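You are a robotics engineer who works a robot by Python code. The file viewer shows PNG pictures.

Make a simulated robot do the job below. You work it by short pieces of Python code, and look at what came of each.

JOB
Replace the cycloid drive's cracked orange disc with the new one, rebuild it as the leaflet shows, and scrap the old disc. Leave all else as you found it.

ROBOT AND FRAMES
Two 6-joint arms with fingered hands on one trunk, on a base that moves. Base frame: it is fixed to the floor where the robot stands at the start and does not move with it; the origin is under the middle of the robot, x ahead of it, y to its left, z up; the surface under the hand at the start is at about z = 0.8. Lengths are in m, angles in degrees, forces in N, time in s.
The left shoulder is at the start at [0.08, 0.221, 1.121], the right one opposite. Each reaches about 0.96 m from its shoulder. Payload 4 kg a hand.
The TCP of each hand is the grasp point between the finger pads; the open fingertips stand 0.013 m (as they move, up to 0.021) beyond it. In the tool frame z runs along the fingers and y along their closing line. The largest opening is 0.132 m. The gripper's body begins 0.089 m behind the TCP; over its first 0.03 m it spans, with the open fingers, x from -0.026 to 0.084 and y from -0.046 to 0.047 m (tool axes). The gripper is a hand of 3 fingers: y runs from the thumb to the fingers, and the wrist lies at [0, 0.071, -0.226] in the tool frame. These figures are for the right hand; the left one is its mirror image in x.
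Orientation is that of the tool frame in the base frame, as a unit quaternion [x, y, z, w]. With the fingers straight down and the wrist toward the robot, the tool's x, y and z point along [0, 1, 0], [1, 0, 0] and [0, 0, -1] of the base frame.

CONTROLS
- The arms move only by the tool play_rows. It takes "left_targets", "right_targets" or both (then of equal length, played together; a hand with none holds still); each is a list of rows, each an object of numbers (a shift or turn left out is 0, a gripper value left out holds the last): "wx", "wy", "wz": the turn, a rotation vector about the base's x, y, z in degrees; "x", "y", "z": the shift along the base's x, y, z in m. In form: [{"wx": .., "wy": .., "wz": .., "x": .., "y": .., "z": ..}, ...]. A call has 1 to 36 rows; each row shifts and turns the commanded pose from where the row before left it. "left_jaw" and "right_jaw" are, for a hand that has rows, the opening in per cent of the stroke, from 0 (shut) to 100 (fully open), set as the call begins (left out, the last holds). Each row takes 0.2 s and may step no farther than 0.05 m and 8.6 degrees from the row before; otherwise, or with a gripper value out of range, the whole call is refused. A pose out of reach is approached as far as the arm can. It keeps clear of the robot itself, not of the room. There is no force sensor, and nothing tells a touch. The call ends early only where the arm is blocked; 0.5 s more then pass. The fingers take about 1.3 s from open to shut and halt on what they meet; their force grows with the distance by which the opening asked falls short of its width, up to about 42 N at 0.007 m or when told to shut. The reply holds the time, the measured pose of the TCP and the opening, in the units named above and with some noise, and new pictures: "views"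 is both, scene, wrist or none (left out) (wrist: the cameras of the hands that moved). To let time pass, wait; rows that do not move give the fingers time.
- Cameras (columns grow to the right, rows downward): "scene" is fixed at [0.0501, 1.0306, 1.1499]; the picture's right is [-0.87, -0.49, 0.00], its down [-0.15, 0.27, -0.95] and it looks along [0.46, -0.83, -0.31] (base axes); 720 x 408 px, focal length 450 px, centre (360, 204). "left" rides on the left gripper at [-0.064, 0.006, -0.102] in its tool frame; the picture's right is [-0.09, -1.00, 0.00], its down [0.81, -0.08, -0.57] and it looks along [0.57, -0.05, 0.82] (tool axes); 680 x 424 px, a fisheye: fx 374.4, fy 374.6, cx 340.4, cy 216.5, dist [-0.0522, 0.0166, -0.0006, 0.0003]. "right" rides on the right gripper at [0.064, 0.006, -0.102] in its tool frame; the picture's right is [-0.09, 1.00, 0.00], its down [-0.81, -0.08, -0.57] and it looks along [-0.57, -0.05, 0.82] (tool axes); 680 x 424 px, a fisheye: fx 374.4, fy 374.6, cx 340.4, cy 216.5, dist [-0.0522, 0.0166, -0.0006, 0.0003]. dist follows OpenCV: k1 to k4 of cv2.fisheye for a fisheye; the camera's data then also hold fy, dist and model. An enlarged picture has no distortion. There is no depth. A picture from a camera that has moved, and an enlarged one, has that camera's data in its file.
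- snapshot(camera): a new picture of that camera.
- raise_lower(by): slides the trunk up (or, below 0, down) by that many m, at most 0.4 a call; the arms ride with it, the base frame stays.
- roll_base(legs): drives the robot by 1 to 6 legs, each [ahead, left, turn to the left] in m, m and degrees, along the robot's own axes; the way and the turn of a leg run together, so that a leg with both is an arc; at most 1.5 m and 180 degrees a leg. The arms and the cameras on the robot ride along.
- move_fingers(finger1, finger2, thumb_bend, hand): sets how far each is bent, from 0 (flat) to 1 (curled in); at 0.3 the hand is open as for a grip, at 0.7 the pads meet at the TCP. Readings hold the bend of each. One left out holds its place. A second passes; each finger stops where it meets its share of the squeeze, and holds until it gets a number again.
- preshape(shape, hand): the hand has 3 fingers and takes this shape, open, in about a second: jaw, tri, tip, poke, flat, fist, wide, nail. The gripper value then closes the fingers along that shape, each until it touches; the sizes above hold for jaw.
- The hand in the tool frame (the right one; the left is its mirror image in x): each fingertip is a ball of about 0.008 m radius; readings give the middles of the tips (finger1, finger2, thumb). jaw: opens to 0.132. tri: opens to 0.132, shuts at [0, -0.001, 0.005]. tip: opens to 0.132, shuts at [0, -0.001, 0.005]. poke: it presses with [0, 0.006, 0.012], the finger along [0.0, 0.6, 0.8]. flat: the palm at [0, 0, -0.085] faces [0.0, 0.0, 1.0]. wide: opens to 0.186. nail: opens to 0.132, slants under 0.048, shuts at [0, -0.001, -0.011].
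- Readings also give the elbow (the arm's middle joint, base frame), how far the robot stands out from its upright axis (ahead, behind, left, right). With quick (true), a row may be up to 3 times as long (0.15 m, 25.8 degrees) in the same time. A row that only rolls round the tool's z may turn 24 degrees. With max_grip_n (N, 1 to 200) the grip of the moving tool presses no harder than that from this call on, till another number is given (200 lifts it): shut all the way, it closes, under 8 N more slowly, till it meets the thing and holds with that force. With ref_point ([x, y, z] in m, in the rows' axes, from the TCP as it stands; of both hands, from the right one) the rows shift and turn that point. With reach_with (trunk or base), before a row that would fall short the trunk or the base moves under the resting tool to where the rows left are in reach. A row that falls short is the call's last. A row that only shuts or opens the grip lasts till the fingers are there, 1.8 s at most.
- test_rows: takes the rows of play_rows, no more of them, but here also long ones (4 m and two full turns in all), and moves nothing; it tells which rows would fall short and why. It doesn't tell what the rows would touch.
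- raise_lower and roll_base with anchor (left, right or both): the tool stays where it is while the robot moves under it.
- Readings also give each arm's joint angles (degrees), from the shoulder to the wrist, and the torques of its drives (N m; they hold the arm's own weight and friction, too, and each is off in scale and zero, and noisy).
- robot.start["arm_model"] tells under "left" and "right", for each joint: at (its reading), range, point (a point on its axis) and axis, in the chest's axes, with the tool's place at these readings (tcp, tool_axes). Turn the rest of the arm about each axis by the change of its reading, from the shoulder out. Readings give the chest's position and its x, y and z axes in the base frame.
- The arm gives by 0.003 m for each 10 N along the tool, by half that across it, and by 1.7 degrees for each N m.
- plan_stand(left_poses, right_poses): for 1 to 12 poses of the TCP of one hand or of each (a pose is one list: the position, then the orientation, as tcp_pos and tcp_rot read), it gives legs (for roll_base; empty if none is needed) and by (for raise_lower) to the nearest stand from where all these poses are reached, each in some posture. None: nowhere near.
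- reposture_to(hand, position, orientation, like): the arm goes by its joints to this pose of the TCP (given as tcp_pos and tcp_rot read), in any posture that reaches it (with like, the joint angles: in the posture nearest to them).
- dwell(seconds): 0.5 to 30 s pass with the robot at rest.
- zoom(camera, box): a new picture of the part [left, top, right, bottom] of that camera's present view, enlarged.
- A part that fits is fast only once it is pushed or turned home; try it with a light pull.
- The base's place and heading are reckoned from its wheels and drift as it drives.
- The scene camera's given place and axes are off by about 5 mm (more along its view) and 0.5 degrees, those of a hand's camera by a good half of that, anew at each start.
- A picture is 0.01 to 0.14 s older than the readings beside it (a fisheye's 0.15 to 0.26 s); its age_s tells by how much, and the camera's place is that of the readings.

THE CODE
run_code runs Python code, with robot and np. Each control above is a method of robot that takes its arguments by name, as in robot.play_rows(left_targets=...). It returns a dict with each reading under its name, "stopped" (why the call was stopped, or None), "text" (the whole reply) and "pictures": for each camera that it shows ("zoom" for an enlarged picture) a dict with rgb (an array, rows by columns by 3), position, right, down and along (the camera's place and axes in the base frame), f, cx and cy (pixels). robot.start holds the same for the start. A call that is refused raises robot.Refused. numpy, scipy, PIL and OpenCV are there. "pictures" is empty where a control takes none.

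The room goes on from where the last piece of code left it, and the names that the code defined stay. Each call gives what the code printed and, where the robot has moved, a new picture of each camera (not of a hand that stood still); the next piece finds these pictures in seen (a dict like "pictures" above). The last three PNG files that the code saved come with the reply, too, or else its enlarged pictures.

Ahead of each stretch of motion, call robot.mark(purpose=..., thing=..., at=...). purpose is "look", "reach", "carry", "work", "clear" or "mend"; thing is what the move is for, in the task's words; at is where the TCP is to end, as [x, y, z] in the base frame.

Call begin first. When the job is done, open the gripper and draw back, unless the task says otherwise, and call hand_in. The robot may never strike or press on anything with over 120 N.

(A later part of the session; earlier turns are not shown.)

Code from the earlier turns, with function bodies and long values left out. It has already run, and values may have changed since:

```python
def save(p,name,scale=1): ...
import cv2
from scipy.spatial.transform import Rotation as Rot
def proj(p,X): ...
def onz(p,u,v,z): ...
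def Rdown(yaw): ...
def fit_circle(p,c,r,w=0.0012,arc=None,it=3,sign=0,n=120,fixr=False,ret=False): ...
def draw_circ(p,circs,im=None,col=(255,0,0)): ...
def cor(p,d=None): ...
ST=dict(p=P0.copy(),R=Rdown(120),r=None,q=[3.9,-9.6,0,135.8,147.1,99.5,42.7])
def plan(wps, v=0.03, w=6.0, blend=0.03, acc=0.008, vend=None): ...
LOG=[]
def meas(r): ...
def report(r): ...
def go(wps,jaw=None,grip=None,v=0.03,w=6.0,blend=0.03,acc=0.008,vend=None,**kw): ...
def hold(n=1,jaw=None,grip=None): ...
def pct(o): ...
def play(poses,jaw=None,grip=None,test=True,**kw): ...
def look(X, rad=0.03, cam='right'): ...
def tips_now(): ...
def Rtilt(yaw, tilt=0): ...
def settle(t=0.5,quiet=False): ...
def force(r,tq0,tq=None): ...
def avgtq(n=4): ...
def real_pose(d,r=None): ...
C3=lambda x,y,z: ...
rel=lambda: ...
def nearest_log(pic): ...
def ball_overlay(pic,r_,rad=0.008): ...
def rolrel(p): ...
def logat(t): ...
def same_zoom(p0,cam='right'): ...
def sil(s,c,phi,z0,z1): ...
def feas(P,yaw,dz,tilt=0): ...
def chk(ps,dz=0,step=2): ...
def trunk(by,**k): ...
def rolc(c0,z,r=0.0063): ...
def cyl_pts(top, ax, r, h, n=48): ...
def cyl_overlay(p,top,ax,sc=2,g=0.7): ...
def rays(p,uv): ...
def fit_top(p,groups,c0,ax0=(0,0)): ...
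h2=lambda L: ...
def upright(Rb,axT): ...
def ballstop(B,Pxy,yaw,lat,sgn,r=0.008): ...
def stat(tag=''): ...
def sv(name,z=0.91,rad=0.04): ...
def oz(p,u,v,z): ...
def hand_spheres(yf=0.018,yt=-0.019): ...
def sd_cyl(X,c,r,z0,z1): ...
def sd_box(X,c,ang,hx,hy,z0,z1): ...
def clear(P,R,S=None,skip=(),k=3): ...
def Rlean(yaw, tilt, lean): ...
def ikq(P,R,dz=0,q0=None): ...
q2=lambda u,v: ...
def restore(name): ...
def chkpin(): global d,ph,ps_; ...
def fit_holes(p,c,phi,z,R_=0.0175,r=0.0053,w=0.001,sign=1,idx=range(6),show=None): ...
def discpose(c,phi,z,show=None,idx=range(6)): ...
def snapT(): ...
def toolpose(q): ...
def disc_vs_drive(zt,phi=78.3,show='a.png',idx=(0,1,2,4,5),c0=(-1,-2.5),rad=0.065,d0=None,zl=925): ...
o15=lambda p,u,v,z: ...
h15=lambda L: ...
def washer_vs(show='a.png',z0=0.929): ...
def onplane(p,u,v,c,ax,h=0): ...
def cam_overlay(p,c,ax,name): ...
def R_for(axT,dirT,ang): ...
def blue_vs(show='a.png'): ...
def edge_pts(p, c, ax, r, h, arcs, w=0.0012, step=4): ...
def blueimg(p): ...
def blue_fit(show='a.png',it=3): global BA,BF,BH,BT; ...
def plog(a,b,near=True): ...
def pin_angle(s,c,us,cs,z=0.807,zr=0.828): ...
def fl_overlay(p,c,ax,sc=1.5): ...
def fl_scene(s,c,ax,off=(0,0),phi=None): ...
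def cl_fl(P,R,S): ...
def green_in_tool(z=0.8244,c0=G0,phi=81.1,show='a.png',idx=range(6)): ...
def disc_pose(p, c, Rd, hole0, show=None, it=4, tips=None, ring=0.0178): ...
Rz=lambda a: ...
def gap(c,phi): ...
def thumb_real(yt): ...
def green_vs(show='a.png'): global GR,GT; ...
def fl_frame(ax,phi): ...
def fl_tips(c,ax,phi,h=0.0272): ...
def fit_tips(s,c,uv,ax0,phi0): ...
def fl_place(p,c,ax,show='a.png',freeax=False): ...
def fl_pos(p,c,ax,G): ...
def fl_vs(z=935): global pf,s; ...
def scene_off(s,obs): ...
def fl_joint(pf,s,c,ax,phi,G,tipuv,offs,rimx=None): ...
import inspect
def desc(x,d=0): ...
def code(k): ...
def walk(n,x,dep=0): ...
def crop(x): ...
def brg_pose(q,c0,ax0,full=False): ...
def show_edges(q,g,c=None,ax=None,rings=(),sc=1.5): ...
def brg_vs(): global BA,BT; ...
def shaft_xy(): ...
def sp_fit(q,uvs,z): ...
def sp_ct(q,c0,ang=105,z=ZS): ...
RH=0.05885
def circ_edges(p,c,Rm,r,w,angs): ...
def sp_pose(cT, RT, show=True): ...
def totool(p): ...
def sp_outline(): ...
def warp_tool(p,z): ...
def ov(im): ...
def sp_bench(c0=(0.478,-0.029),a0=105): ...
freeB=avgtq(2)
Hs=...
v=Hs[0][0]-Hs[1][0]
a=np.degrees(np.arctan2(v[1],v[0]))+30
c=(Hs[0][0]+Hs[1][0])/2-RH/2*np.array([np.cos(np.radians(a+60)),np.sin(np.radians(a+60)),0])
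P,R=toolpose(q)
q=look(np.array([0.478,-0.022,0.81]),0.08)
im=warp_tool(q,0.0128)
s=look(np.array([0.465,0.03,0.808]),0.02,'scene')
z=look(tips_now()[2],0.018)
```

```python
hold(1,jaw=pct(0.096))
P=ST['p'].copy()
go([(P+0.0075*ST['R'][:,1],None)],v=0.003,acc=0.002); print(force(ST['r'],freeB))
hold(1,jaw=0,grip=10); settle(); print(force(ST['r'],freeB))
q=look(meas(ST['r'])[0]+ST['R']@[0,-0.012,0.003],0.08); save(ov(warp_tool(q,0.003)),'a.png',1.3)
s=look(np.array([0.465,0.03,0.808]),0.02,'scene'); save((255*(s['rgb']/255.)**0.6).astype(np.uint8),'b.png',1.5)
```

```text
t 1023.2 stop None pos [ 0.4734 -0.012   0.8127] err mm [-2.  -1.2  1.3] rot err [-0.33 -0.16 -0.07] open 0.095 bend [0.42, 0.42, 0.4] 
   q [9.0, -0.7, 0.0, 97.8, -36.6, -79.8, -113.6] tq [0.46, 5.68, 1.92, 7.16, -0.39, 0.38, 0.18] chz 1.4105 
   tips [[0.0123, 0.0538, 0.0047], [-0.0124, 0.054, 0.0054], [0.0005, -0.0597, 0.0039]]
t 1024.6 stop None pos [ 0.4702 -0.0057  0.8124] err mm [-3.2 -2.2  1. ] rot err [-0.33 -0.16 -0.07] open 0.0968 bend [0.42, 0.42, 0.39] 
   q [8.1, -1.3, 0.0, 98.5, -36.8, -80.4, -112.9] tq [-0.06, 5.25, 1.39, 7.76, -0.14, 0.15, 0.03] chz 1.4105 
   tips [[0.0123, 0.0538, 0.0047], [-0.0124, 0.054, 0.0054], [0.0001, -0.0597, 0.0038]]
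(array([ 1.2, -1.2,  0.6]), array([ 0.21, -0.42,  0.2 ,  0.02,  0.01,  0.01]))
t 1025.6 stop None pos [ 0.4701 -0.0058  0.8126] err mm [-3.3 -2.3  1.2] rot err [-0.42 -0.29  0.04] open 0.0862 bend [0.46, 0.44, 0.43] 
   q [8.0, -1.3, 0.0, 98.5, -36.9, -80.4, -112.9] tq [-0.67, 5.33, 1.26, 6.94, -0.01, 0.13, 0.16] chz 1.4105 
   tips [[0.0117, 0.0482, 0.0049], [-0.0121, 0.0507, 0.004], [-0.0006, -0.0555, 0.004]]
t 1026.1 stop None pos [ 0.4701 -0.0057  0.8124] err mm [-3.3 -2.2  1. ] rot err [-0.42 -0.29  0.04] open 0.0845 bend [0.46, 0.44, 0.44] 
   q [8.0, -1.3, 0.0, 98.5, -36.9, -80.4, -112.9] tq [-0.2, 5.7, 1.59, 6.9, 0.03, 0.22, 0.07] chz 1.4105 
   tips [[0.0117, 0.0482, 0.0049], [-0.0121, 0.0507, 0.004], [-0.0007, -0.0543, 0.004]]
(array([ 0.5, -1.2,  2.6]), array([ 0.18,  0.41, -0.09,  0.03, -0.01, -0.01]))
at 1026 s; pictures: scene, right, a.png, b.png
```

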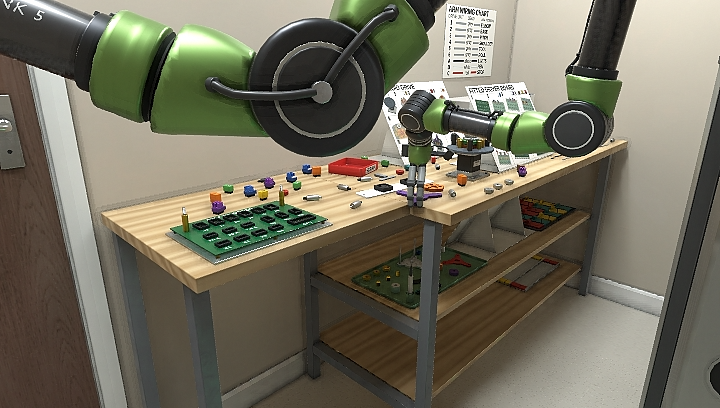

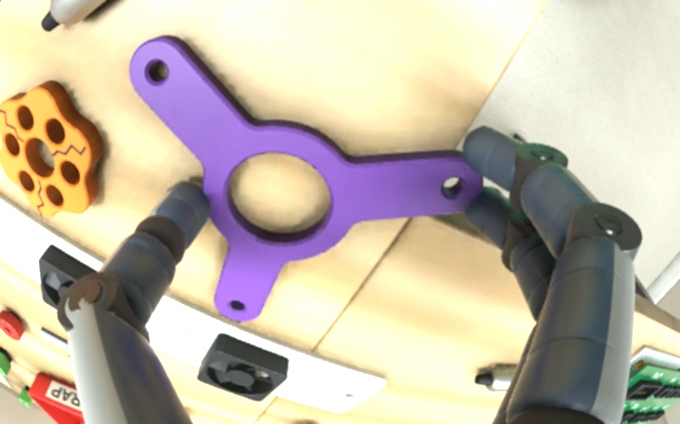

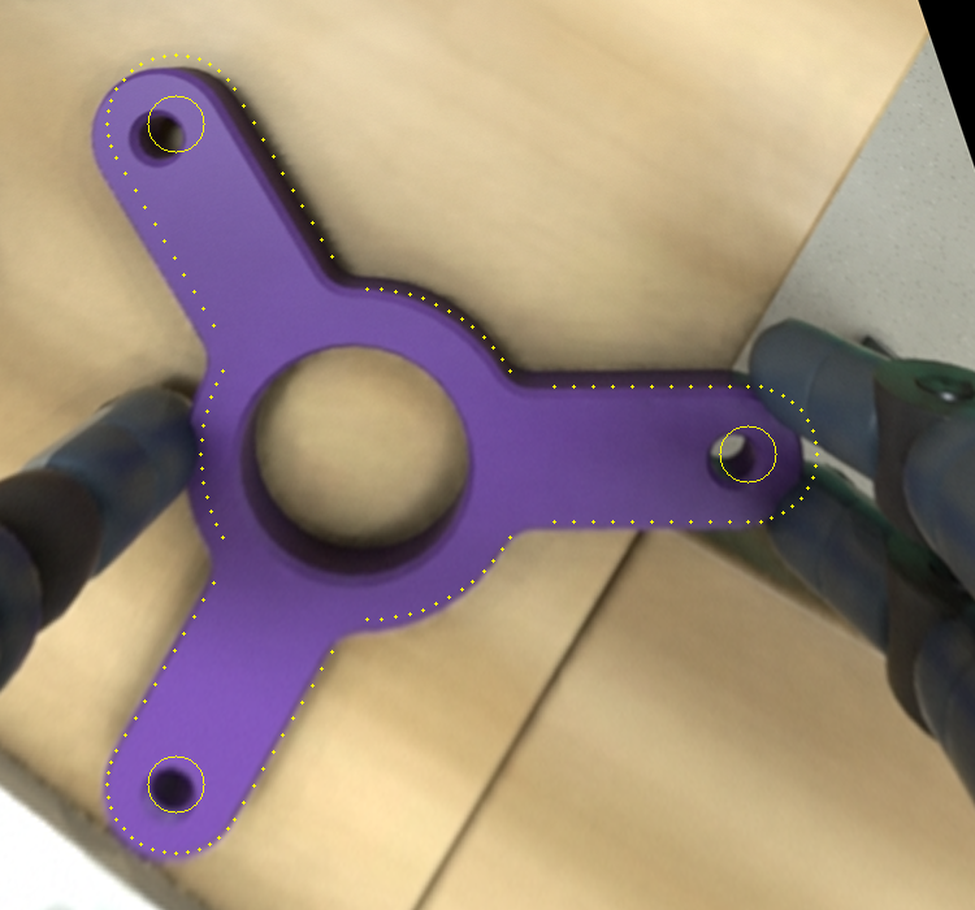

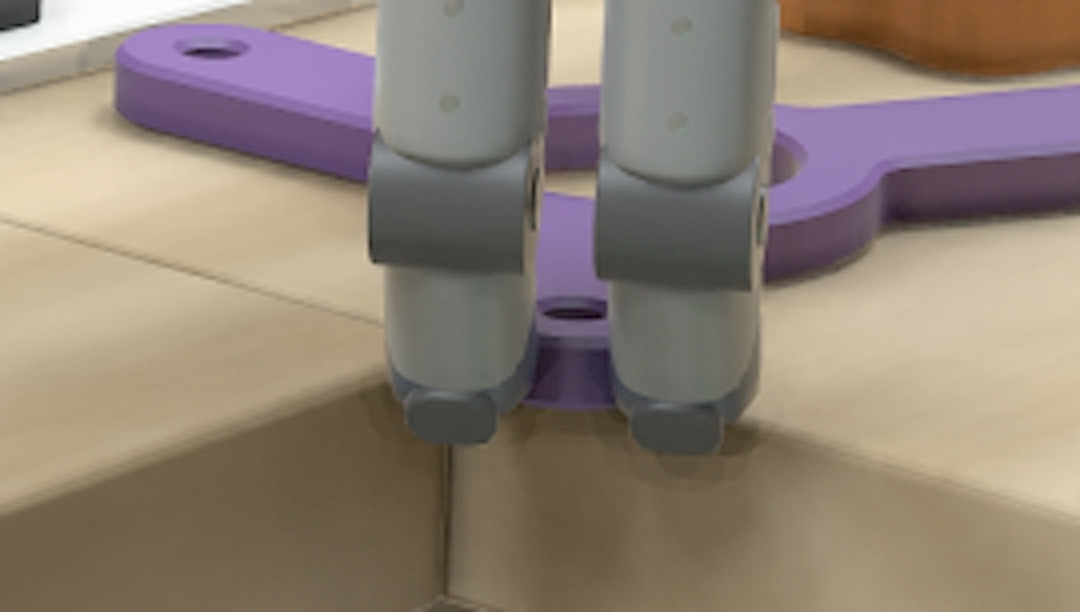

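```python
robot.mark(purpose='carry',thing='purple spider',at=[0.4284,-0.3071,0.9365])
go([(ST['p']+[0,0,0.009],None)],v=0.002,acc=0.001); settle(1.0); print(force(ST['r'],freeB))
q=look(meas(ST['r'])[0]+ST['R']@[0,-0.012,0.003],0.08); save(ov(warp_tool(q,0.003)),'a.png',1.3)
s=look(np.array([0.472,-0.01,0.815]),0.04,'scene'); save((255*(s['rgb']/255.)**0.6).astype(np.uint8),'b.png',1.5)
```

```text
t 1027.6 stop None pos [ 0.4707 -0.0068  0.8194] err mm [-2.7 -3.3 -1. ] rot err [-0.21 -0.14 -0.07] open 0.0749 bend [0.49, 0.47, 0.48] 
   q [8.1, -1.2, 0.0, 99.7, -36.7, -81.6, -113.8] tq [0.53, 6.76, 1.22, 7.89, -0.21, 0.27, 0.02] chz 1.4104 
   tips [[0.0116, 0.0437, 0.0053], [-0.0118, 0.0462, 0.005], [0.0, -0.0486, 0.0044]]
t 1028.6 stop None pos [ 0.4707 -0.0058  0.8195] err mm [-2.7 -2.3 -0.9] rot err [-0.08 -0.24 -0.07] open 0.0466 bend [0.58, 0.57, 0.55] 
   q [8.1, -1.1, 0.0, 99.7, -36.5, -81.5, -113.8] tq [0.65, 6.57, 1.91, 8.28, -0.32, 0.37, 0.04] chz 1.4104 
   tips [[0.0118, 0.0285, 0.0035], [-0.0116, 0.0306, 0.0055], [0.0, -0.0307, 0.0025]]
(array([ 0.4, -0.2, -0.3]), array([ 0.64, -0.01,  0.16,  0.09,  0.01, -0.02]))
at 1029 s; pictures: scene, right, a.png, b.png
```

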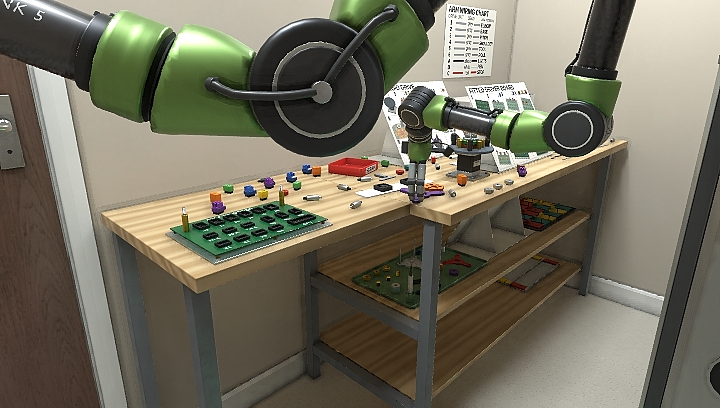

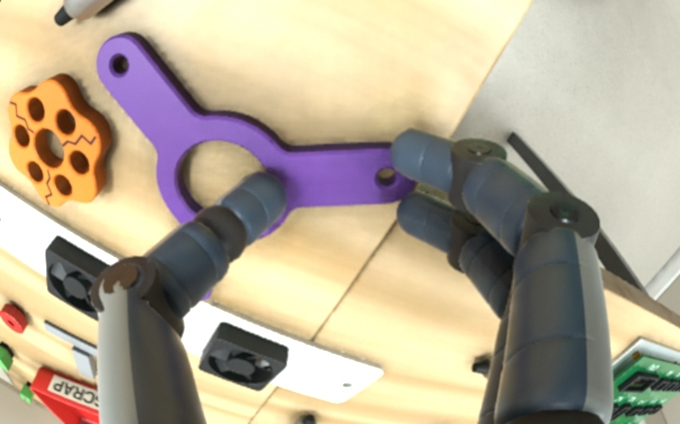

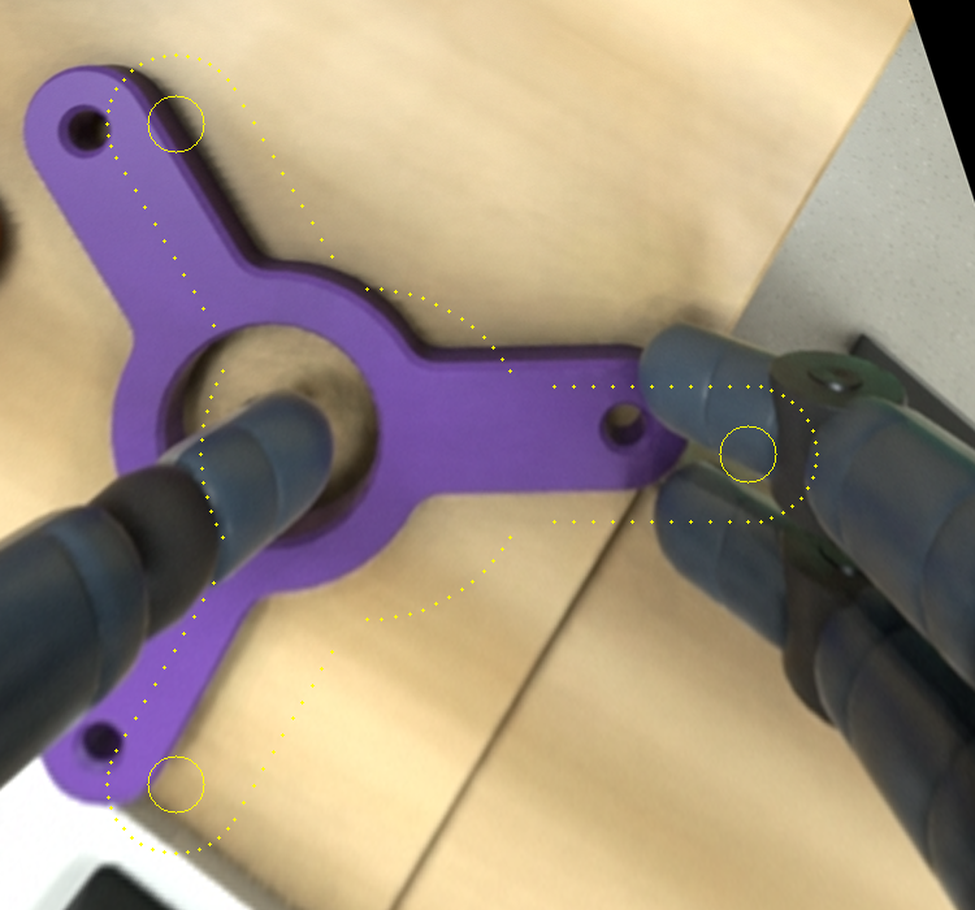

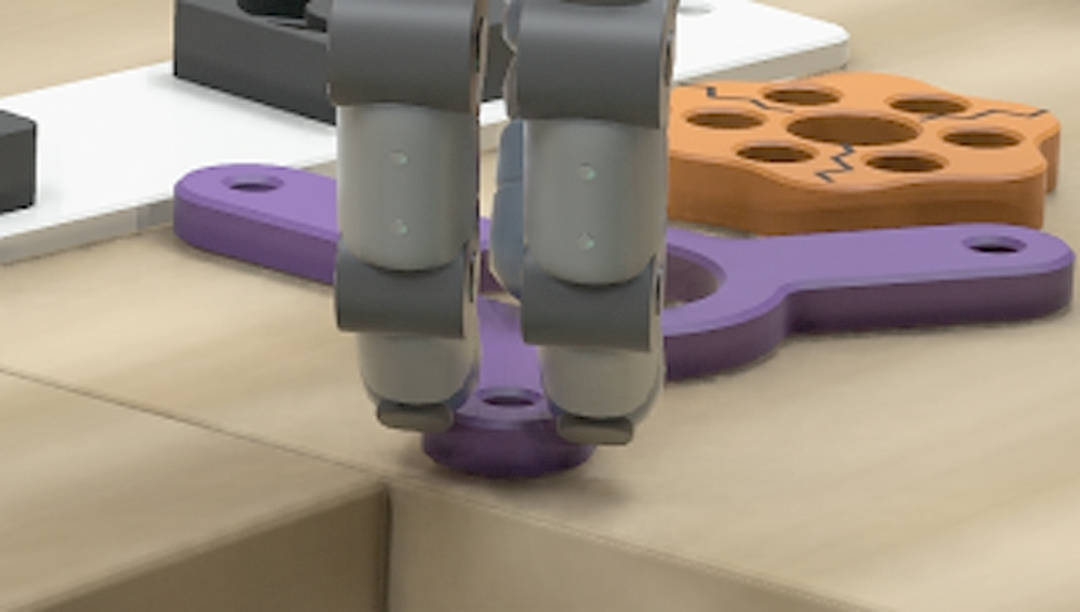

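```python
p=cor(robot.snapshot(camera='right')['pictures']['right']); save(p,'a.png',2)
s=look(np.array([0.49,-0.04,0.81]),0.055,'scene'); save((255*(s['rgb']/255.)**0.6).astype(np.uint8),'b.png',2)
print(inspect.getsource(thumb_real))
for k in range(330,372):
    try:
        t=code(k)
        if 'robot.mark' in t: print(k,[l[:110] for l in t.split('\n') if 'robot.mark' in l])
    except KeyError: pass
```

```text
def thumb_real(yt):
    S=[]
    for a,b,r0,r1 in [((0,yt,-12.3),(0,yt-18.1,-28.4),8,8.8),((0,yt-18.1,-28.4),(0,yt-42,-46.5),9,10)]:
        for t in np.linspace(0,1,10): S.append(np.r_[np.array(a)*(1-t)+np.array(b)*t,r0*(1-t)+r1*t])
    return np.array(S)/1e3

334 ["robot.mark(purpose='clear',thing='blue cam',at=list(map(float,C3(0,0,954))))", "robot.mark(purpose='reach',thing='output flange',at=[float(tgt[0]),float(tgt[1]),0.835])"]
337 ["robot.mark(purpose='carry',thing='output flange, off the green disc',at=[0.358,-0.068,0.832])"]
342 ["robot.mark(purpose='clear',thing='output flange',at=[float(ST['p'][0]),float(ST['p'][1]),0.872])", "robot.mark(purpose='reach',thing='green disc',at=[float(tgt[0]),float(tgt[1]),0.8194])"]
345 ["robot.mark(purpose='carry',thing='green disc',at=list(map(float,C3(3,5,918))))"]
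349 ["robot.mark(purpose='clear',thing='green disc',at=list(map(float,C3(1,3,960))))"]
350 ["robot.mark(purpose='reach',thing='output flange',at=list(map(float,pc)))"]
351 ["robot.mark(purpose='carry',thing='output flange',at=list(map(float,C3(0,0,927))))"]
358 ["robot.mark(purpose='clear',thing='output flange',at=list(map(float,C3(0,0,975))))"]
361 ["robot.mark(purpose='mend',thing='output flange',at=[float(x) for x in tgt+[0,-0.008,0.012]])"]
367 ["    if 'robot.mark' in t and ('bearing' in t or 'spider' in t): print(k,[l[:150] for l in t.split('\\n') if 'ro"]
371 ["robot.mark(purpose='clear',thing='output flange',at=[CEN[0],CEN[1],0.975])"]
at 1029 s; pictures: a.png, b.png
```

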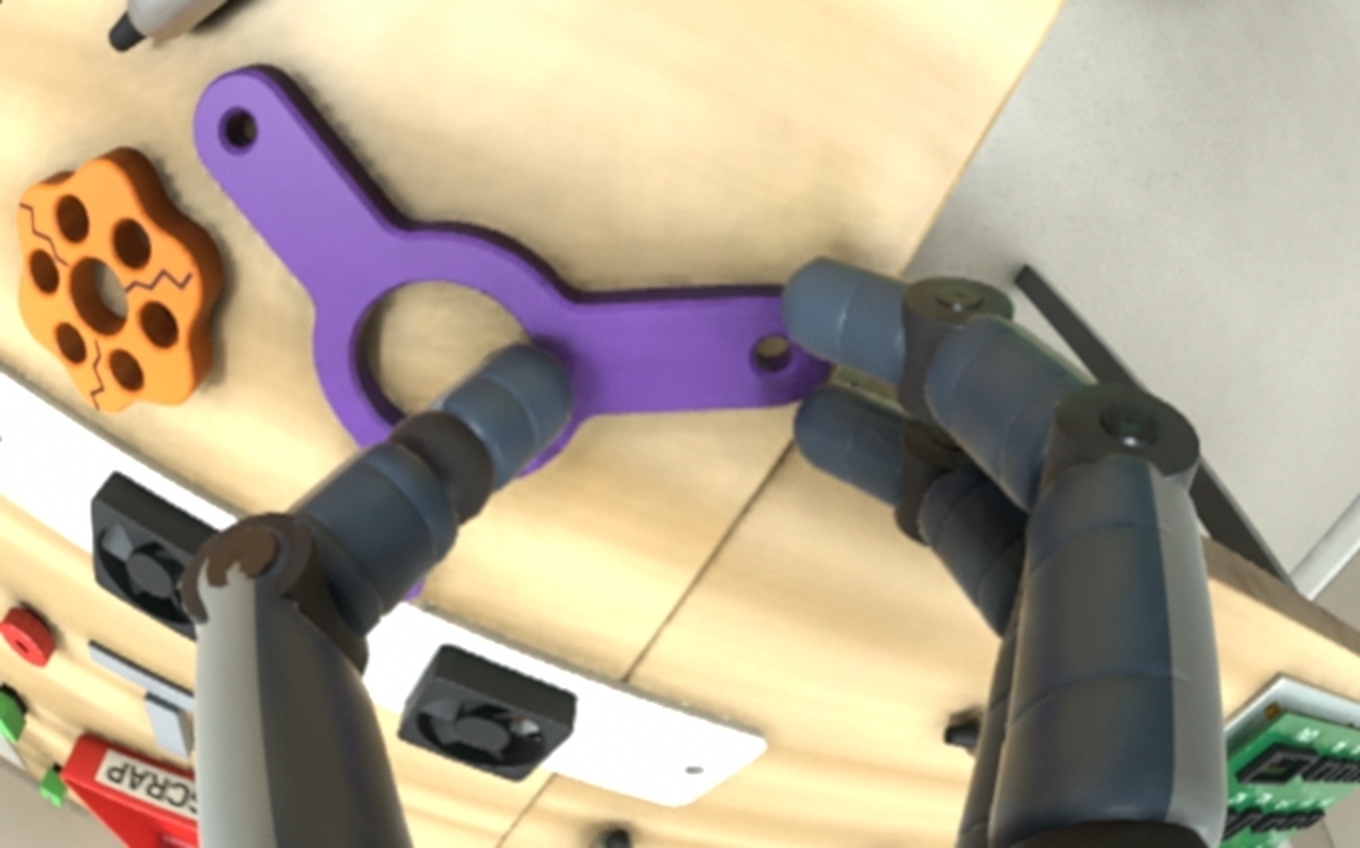

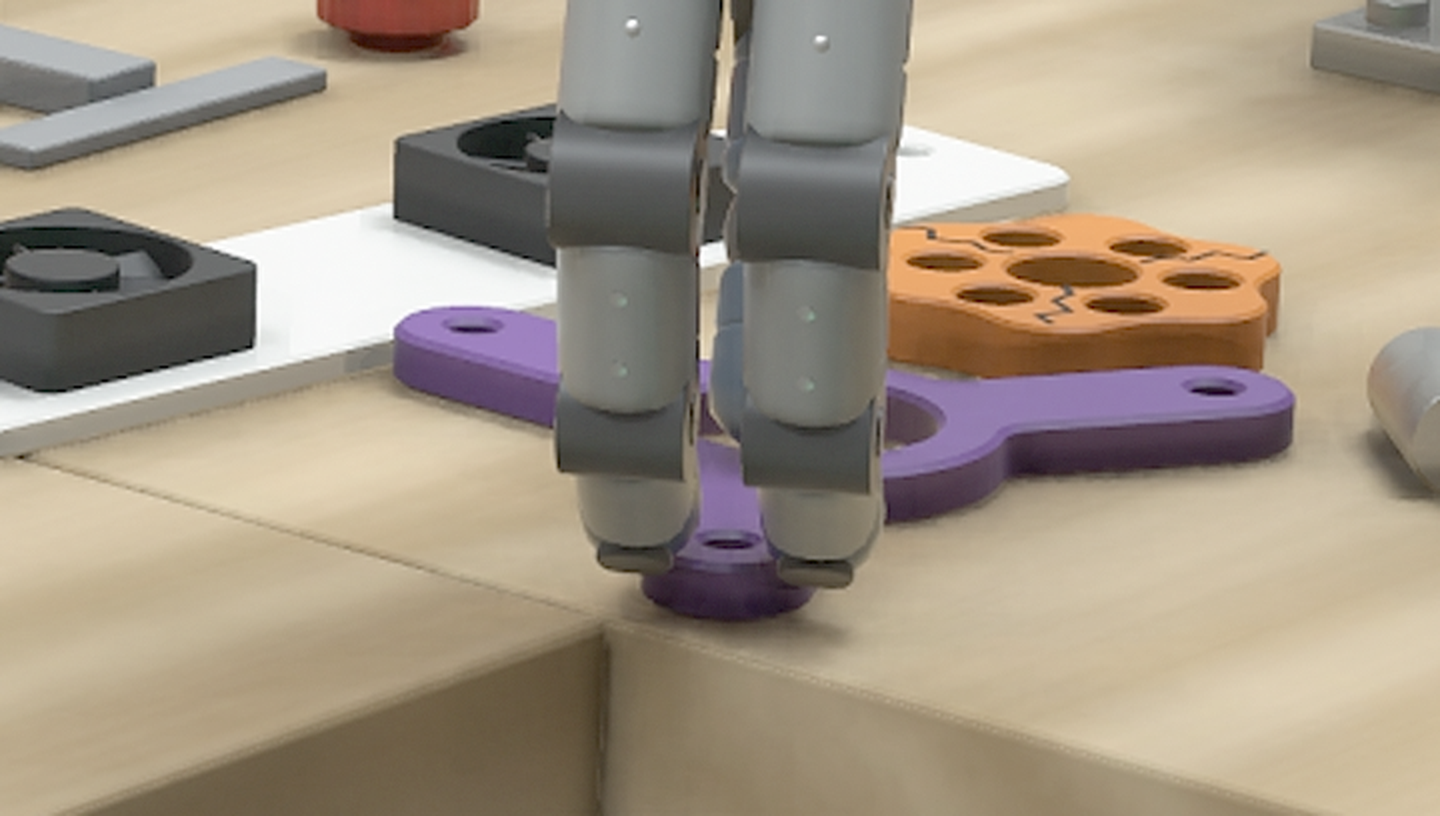

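```python
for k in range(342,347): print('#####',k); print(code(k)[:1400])
for i,l in enumerate(LOG):
    r_=l[2]
    if 0.039<r_['right_opening']<0.053 and r_['right_shape']=='nail' and r_['clock']>900 and r_['clock']<960: print(i,r_['clock'],r_['right_tcp_pos'],r_['right_opening'],(np.array(r_['right_fingertips'])*1e3).round(1).tolist())
```

```text
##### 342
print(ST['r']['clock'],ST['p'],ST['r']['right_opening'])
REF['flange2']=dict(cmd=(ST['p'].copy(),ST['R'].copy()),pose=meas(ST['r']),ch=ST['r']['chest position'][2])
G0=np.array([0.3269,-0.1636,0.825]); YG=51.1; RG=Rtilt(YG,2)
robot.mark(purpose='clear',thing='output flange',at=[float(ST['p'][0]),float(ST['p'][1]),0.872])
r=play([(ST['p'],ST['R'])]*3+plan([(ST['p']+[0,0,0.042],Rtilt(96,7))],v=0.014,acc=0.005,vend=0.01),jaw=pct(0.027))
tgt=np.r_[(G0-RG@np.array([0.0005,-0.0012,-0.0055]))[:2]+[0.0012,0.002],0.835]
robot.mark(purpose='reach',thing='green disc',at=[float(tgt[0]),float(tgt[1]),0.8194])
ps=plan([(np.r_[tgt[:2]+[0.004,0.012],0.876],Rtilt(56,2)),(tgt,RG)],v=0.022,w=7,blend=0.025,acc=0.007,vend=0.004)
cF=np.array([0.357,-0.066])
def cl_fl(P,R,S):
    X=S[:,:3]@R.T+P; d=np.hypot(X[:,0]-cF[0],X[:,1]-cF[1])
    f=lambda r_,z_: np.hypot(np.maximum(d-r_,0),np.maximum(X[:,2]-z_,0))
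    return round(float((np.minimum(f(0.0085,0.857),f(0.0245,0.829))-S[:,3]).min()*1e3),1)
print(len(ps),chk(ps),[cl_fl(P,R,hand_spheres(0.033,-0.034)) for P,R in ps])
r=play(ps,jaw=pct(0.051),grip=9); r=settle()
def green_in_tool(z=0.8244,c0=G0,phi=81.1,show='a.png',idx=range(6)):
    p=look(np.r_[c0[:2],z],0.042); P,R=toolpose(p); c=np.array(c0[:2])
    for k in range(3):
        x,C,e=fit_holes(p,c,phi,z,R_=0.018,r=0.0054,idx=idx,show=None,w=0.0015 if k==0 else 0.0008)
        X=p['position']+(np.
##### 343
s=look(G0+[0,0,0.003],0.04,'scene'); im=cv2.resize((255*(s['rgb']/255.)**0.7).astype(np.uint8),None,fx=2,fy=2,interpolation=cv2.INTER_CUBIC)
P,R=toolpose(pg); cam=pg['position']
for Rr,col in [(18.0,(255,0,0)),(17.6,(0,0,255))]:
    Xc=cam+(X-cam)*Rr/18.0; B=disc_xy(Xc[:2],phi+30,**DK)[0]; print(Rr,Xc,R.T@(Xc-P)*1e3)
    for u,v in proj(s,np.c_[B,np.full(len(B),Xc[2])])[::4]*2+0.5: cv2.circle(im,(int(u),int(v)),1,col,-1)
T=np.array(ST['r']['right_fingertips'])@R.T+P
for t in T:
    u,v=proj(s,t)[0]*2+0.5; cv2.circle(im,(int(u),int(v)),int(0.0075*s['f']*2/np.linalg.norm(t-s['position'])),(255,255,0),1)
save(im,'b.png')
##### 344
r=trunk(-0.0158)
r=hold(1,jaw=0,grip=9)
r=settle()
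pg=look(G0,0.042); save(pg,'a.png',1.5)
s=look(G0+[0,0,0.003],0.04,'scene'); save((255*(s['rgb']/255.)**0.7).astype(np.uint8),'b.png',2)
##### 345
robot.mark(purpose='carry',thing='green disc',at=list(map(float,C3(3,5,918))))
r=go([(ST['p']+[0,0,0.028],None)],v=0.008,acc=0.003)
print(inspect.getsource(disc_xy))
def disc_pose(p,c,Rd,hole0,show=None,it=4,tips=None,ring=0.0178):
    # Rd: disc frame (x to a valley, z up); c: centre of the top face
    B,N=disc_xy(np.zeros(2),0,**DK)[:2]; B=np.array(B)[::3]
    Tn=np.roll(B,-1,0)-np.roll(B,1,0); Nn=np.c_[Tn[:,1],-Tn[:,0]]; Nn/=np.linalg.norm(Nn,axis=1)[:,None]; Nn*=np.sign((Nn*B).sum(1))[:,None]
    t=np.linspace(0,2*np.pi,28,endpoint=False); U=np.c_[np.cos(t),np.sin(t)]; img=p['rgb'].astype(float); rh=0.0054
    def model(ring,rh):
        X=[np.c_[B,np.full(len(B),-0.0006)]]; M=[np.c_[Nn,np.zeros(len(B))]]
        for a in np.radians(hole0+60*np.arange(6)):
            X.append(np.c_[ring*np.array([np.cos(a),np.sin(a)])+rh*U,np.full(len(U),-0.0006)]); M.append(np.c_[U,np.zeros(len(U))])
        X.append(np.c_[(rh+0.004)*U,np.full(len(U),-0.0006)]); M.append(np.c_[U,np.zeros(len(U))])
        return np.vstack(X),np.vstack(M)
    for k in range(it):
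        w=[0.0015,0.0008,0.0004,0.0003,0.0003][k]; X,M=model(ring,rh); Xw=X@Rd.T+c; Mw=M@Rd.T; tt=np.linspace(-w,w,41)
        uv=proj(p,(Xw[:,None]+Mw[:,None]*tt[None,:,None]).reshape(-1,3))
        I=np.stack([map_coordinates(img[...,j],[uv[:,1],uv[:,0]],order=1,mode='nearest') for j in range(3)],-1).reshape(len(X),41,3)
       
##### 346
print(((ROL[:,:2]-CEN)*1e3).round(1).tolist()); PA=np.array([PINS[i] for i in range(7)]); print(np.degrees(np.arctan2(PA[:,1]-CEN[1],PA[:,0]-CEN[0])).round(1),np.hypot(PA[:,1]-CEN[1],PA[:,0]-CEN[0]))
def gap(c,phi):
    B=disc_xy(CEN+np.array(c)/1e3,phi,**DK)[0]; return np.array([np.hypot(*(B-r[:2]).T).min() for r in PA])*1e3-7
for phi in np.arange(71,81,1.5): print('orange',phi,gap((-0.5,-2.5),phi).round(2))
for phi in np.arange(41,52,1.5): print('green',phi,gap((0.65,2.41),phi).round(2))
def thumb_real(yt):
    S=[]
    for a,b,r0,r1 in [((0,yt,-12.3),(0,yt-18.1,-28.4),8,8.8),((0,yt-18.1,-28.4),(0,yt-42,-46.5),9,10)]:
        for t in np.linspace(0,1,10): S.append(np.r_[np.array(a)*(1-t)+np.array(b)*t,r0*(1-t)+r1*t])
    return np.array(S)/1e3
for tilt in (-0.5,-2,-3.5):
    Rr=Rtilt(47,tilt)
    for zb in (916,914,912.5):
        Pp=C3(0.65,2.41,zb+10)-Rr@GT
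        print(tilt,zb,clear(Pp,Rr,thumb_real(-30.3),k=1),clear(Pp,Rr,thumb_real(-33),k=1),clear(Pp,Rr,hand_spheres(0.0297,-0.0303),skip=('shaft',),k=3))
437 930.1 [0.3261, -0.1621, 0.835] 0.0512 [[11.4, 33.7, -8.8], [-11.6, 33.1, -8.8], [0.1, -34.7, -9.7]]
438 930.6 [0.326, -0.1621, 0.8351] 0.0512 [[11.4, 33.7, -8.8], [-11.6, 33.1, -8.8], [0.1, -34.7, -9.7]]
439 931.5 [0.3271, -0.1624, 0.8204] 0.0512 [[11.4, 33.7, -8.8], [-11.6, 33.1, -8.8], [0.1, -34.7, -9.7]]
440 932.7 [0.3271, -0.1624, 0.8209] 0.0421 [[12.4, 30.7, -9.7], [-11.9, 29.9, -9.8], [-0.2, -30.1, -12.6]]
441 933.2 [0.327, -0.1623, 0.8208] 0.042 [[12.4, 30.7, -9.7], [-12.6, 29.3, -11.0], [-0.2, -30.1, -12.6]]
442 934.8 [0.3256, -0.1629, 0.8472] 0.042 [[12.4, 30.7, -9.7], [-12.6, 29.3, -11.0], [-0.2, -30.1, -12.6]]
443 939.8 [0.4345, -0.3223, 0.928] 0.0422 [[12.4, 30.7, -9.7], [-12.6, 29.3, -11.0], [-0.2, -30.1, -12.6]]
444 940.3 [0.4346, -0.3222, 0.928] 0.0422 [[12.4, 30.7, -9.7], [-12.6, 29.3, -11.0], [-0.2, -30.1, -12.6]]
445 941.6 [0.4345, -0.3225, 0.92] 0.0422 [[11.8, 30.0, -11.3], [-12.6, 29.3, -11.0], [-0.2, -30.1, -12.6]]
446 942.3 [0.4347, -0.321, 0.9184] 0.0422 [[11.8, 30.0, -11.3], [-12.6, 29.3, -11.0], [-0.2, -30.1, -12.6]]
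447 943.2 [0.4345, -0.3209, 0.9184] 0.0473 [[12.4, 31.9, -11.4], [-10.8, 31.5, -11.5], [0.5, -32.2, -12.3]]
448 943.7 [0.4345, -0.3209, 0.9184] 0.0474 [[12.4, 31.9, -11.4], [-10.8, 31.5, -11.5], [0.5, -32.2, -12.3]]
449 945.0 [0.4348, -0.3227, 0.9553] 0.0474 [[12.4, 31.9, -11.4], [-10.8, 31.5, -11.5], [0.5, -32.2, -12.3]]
at 1029 s; pictures: none, as the robot has not moved
```

```python
def sp_from(p,uvA,uvC,z=0.809):
    # holes of the held arm and of the arm on the camera's side; height from their known distance
    for it in range(3):
        Hs=[]
        for u,v in (uvA,uvC):
            h=onz(p,u,v,z); Hs.append(h)
        L=np.linalg.norm(Hs[0]-Hs[1]); z=p['position'][2]-(p['position'][2]-z)*0.10193/L
    v=Hs[0]-Hs[1]; a=np.degrees(np.arctan2(v[1],v[0]))+30
    return (Hs[0]+Hs[1])/2-RH/2*np.array([np.cos(np.radians(a+60)),np.sin(np.radians(a+60)),0]),a
c,a=sp_from(p,(770/2,353/2),(239/2,130/2)); print(c,a)
Rg=Rtilt(a,1); e=Rdown(a)[:,1]
tg=np.r_[(c+0.0432*e)[:2]+[0.0022,0.002],0.818]
robot.mark(purpose='mend',thing='purple spider: change to the nail grip',at=[float(tg[0]),float(tg[1]),0.803])
go([(ST['p']+[0,0,0.015],None),(np.r_[tg[:2],0.848],Rg)],jaw=pct(0.05),v=0.012,acc=0.005,blend=0.008)
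r=robot.preshape(shape='nail',hand='right'); report(r)
ps=plan([(tg,Rg)],v=0.004,acc=0.002); print(len(ps))
play(ps,jaw=pct(0.047),grip=9); settle()
q=look(meas(ST['r'])[0]+ST['R']@[0,-0.03,0.008],0.075); save(q,'a.png',1.5)
s=look(np.array([0.475,-0.01,0.815]),0.04,'scene'); save((255*(s['rgb']/255.)**0.6).astype(np.uint8),'b.png',1.5)
```

```text
[ 0.4815 -0.0474  0.8077] 103.47669226145076
t 1030.7 stop None pos [ 0.4722 -0.0053  0.8492] err mm [-1.5 -1.9  1.2] rot err [-0.16 -0.25 -0.15] open 0.0493 bend [0.55, 0.55, 0.55] 
   q [8.5, -0.3, 0.0, 103.7, -35.8, -86.8, -115.2] tq [-0.12, 6.75, 1.39, 8.33, -0.37, 0.35, 0.03] chz 1.4105 
   tips [[0.0117, 0.0321, 0.0056], [-0.0121, 0.0332, 0.0047], [0.0004, -0.0343, 0.0039]]
t 1031.5 stop None pos [ 0.4719 -0.0052  0.849 ] err mm [-1.8 -1.8  1. ] rot err [-0.16 -0.25 -0.15] open 0.132 bend [0.31, 0.3, 0.28] 
   q [8.4, -0.3, 0.0, 103.7, -35.8, -86.8, -115.3] tq [-0.23, 7.03, 1.57, 7.95, -0.44, 0.37, 0.16] chz 1.4105 
   tips [[0.0116, 0.0729, 0.006], [-0.0115, 0.0743, 0.0059], [0.0002, -0.0738, 0.0058]]
10
t 1034.2 stop None pos [ 0.4712 -0.0069  0.8181] err mm [-2.5 -3.5  0.1] rot err [-0.16 -0.25 -0.15] open 0.047 bend [0.59, 0.6, 0.48] 
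   q [8.5, -0.6, 0.0, 98.9, -36.1, -82.7, -112.3] tq [0.29, 6.43, 1.41, 8.28, -0.42, 0.39, 0.12] chz 1.4105 
   tips [[0.0105, 0.0322, -0.0117], [-0.0124, 0.0311, -0.0108], [0.0003, -0.0336, -0.0122]]
t 1034.7 stop None pos [ 0.4712 -0.0069  0.8182] err mm [-2.5 -3.5  0.2] rot err [-0.16 -0.25 -0.15] open 0.0476 bend [0.59, 0.6, 0.48] 
   q [8.5, -0.6, 0.0, 98.9, -36.0, -82.7, -112.3] tq [-0.12, 6.94, 1.51, 8.07, -0.44, 0.36, 0.1] chz 1.4105 
   tips [[0.0105, 0.0322, -0.0117], [-0.0124, 0.0311, -0.0108], [0.0003, -0.0336, -0.0122]]
at 1035 s; pictures: scene, right, a.png, b.png
```

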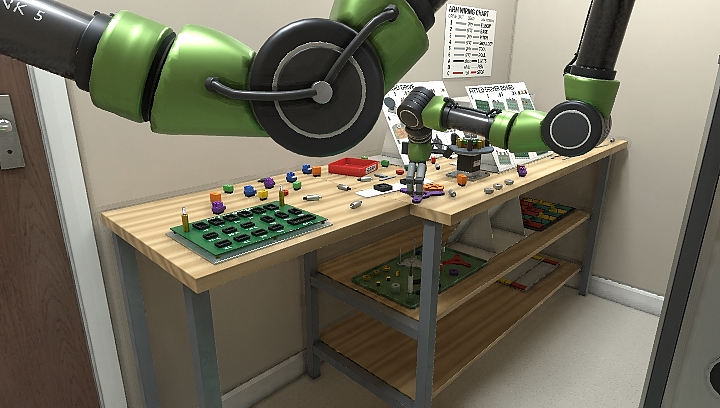

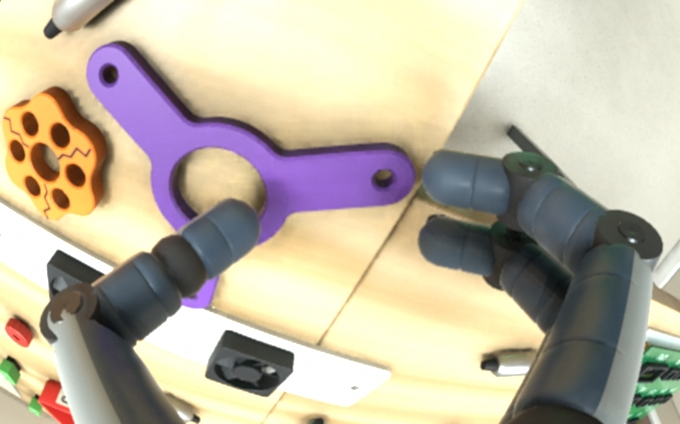

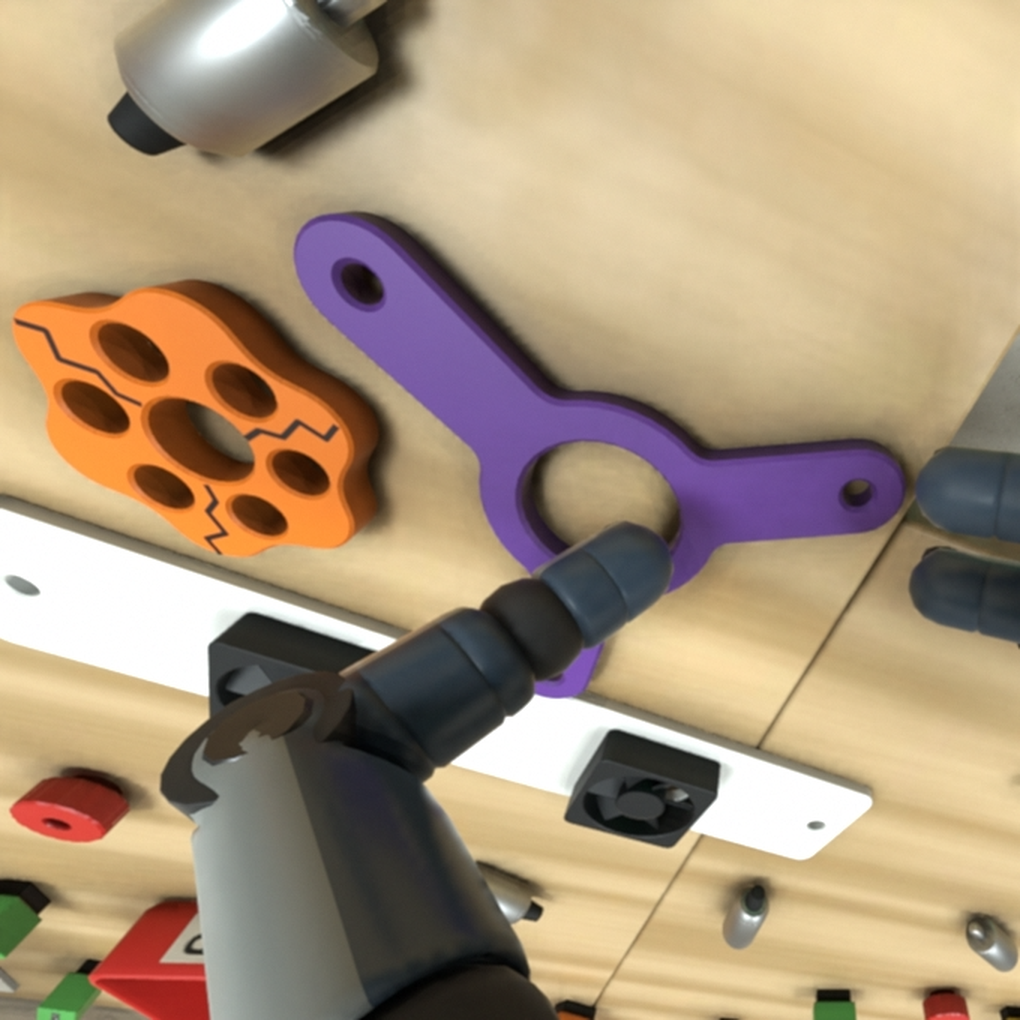

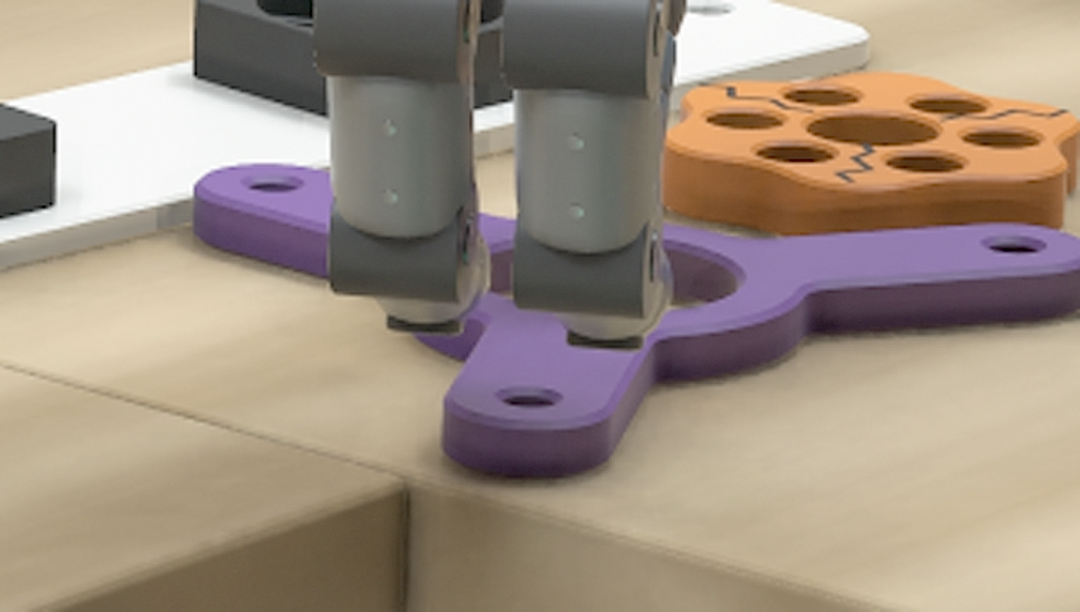

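```python
def sp_two(c0,a0,show=True):
    # fit the rims of the two visible holes in close-ups; everything in the tool frame
    P0,R0=meas(ST['r']); out=[]; ims=[]
    for a in (a0,a0+120):
        h=c0+RH*np.array([np.cos(np.radians(a)),np.sin(np.radians(a)),0]); p=look(h,0.012)
        cc,r_,i_=fit_circle(p,h,0.00445,w=0.0018,it=2,sign=0); cc,r_,i_=fit_circle(p,cc,0.00445,w=0.0005,it=3)
        out.append((totool(p),proj(p,cc)[0])); ims.append(draw_circ(p,[(cc,r_)])); print(round(r_*1e3,2),round(i_,2),end=' | ')
    up=R0.T@np.array([0,0,1.]); zt=(R0.T@(c0-P0))@up
    for it in range(3):
        Hs=[]
        for p,uv_ in out:
            D=rays(p,uv_[None])[0]; O=p['position']; Hs.append(O+D*(zt-O@up)/(D@up))
        L=np.linalg.norm(Hs[0]-Hs[1]); zt=O@up-(O@up-zt)*0.10193/L
    v=(Hs[0]-Hs[1])/L; Rr=lambda d:Rot.from_rotvec(up*np.radians(d)).as_matrix()
    eA=Rr(30)@v; cT=Hs[0]-RH*eA
    print('hub',(cT*1e3).round(1),'hole A',(Hs[0]*1e3).round(1),'arm dir',eA.round(3))
    if show: save(np.hstack(ims),'a.png',0.7)
    return cT,eA
c,a=sp_from(q,(857/1.5,494/1.5),(358/1.5,284/1.5)); print(c,a)
cT,eA=sp_two(c,a); freeB=avgtq(2)
```

```text
[ 0.4803 -0.0477  0.8081] 102.88770444022603
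4.51 0.93 | 4.36 0.84 | hub [  0.7 -43.4   7.9] hole A [ 0.2 15.4  8.7] arm dir [-0.008  1.     0.014]
at 1036 s; pictures: scene, a.png
```

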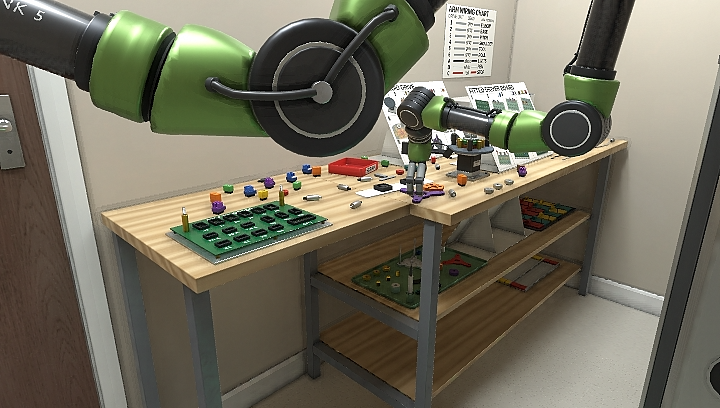

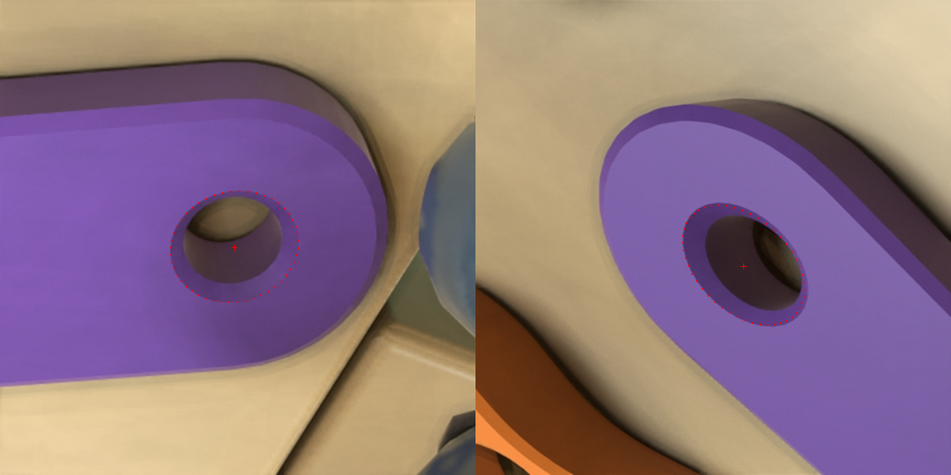

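```python
trunk(-0.0152); print(force(ST['r'],freeB))
hold(1,jaw=0,grip=9); settle(); print(force(ST['r'],freeB))
q=look(meas(ST['r'])[0]+ST['R']@[0,-0.005,-0.006],0.05); save(q,'a.png',1.5)
s=look(np.array([0.472,0.0,0.812]),0.025,'scene'); save((255*(s['rgb']/255.)**0.6).astype(np.uint8),'b.png',1.5)
```

```text
t 1036.5 stop None pos [ 0.4715 -0.0063  0.8015] err mm [-2.2 -2.9 -1.3] rot err [-0.16 -0.25 -0.15] open 0.0476 bend [0.59, 0.6, 0.48] 
   q [8.5, -0.5, 0.0, 99.1, -36.0, -82.9, -112.5] tq [0.04, 6.81, 1.75, 8.19, -0.44, 0.44, 0.09] chz 1.393 
   tips [[0.0105, 0.0322, -0.0117], [-0.0124, 0.0311, -0.0108], [0.0003, -0.0336, -0.0122]]
(array([-0.2,  0.1,  0. ]), array([ 0.04, -0.25,  0.1 ,  0.01,  0.02, -0.01]))
t 1037.7 stop None pos [ 0.4707 -0.0058  0.8034] err mm [-3.  -2.4  0.6] rot err [-0.16 -0.25 -0.27] open 0.0383 bend [0.62, 0.62, 0.48] 
   q [8.5, -0.5, 0.0, 99.1, -36.1, -82.8, -112.4] tq [-0.37, 6.03, 1.64, 7.58, -0.39, 0.41, 0.17] chz 1.3925 
   tips [[0.0107, 0.0285, -0.0103], [-0.0126, 0.0278, -0.0103], [0.0003, -0.0269, -0.013]]
t 1038.2 stop None pos [ 0.4707 -0.0058  0.8033] err mm [-3.  -2.4  0.5] rot err [-0.16 -0.25 -0.27] open 0.0389 bend [0.62, 0.62, 0.48] 
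   q [8.5, -0.6, 0.0, 99.0, -36.1, -82.8, -112.4] tq [0.28, 6.55, 1.63, 7.38, -0.33, 0.38, 0.12] chz 1.3925 
   tips [[0.012, 0.0282, -0.0111], [-0.0126, 0.0278, -0.0103], [0.0003, -0.0269, -0.013]]
(array([-0.3,  0.2,  2. ]), array([ 0.23,  0.21, -0.01,  0.02, -0.02,  0.01]))
at 1038 s; pictures: scene, right, left, a.png, b.png
```

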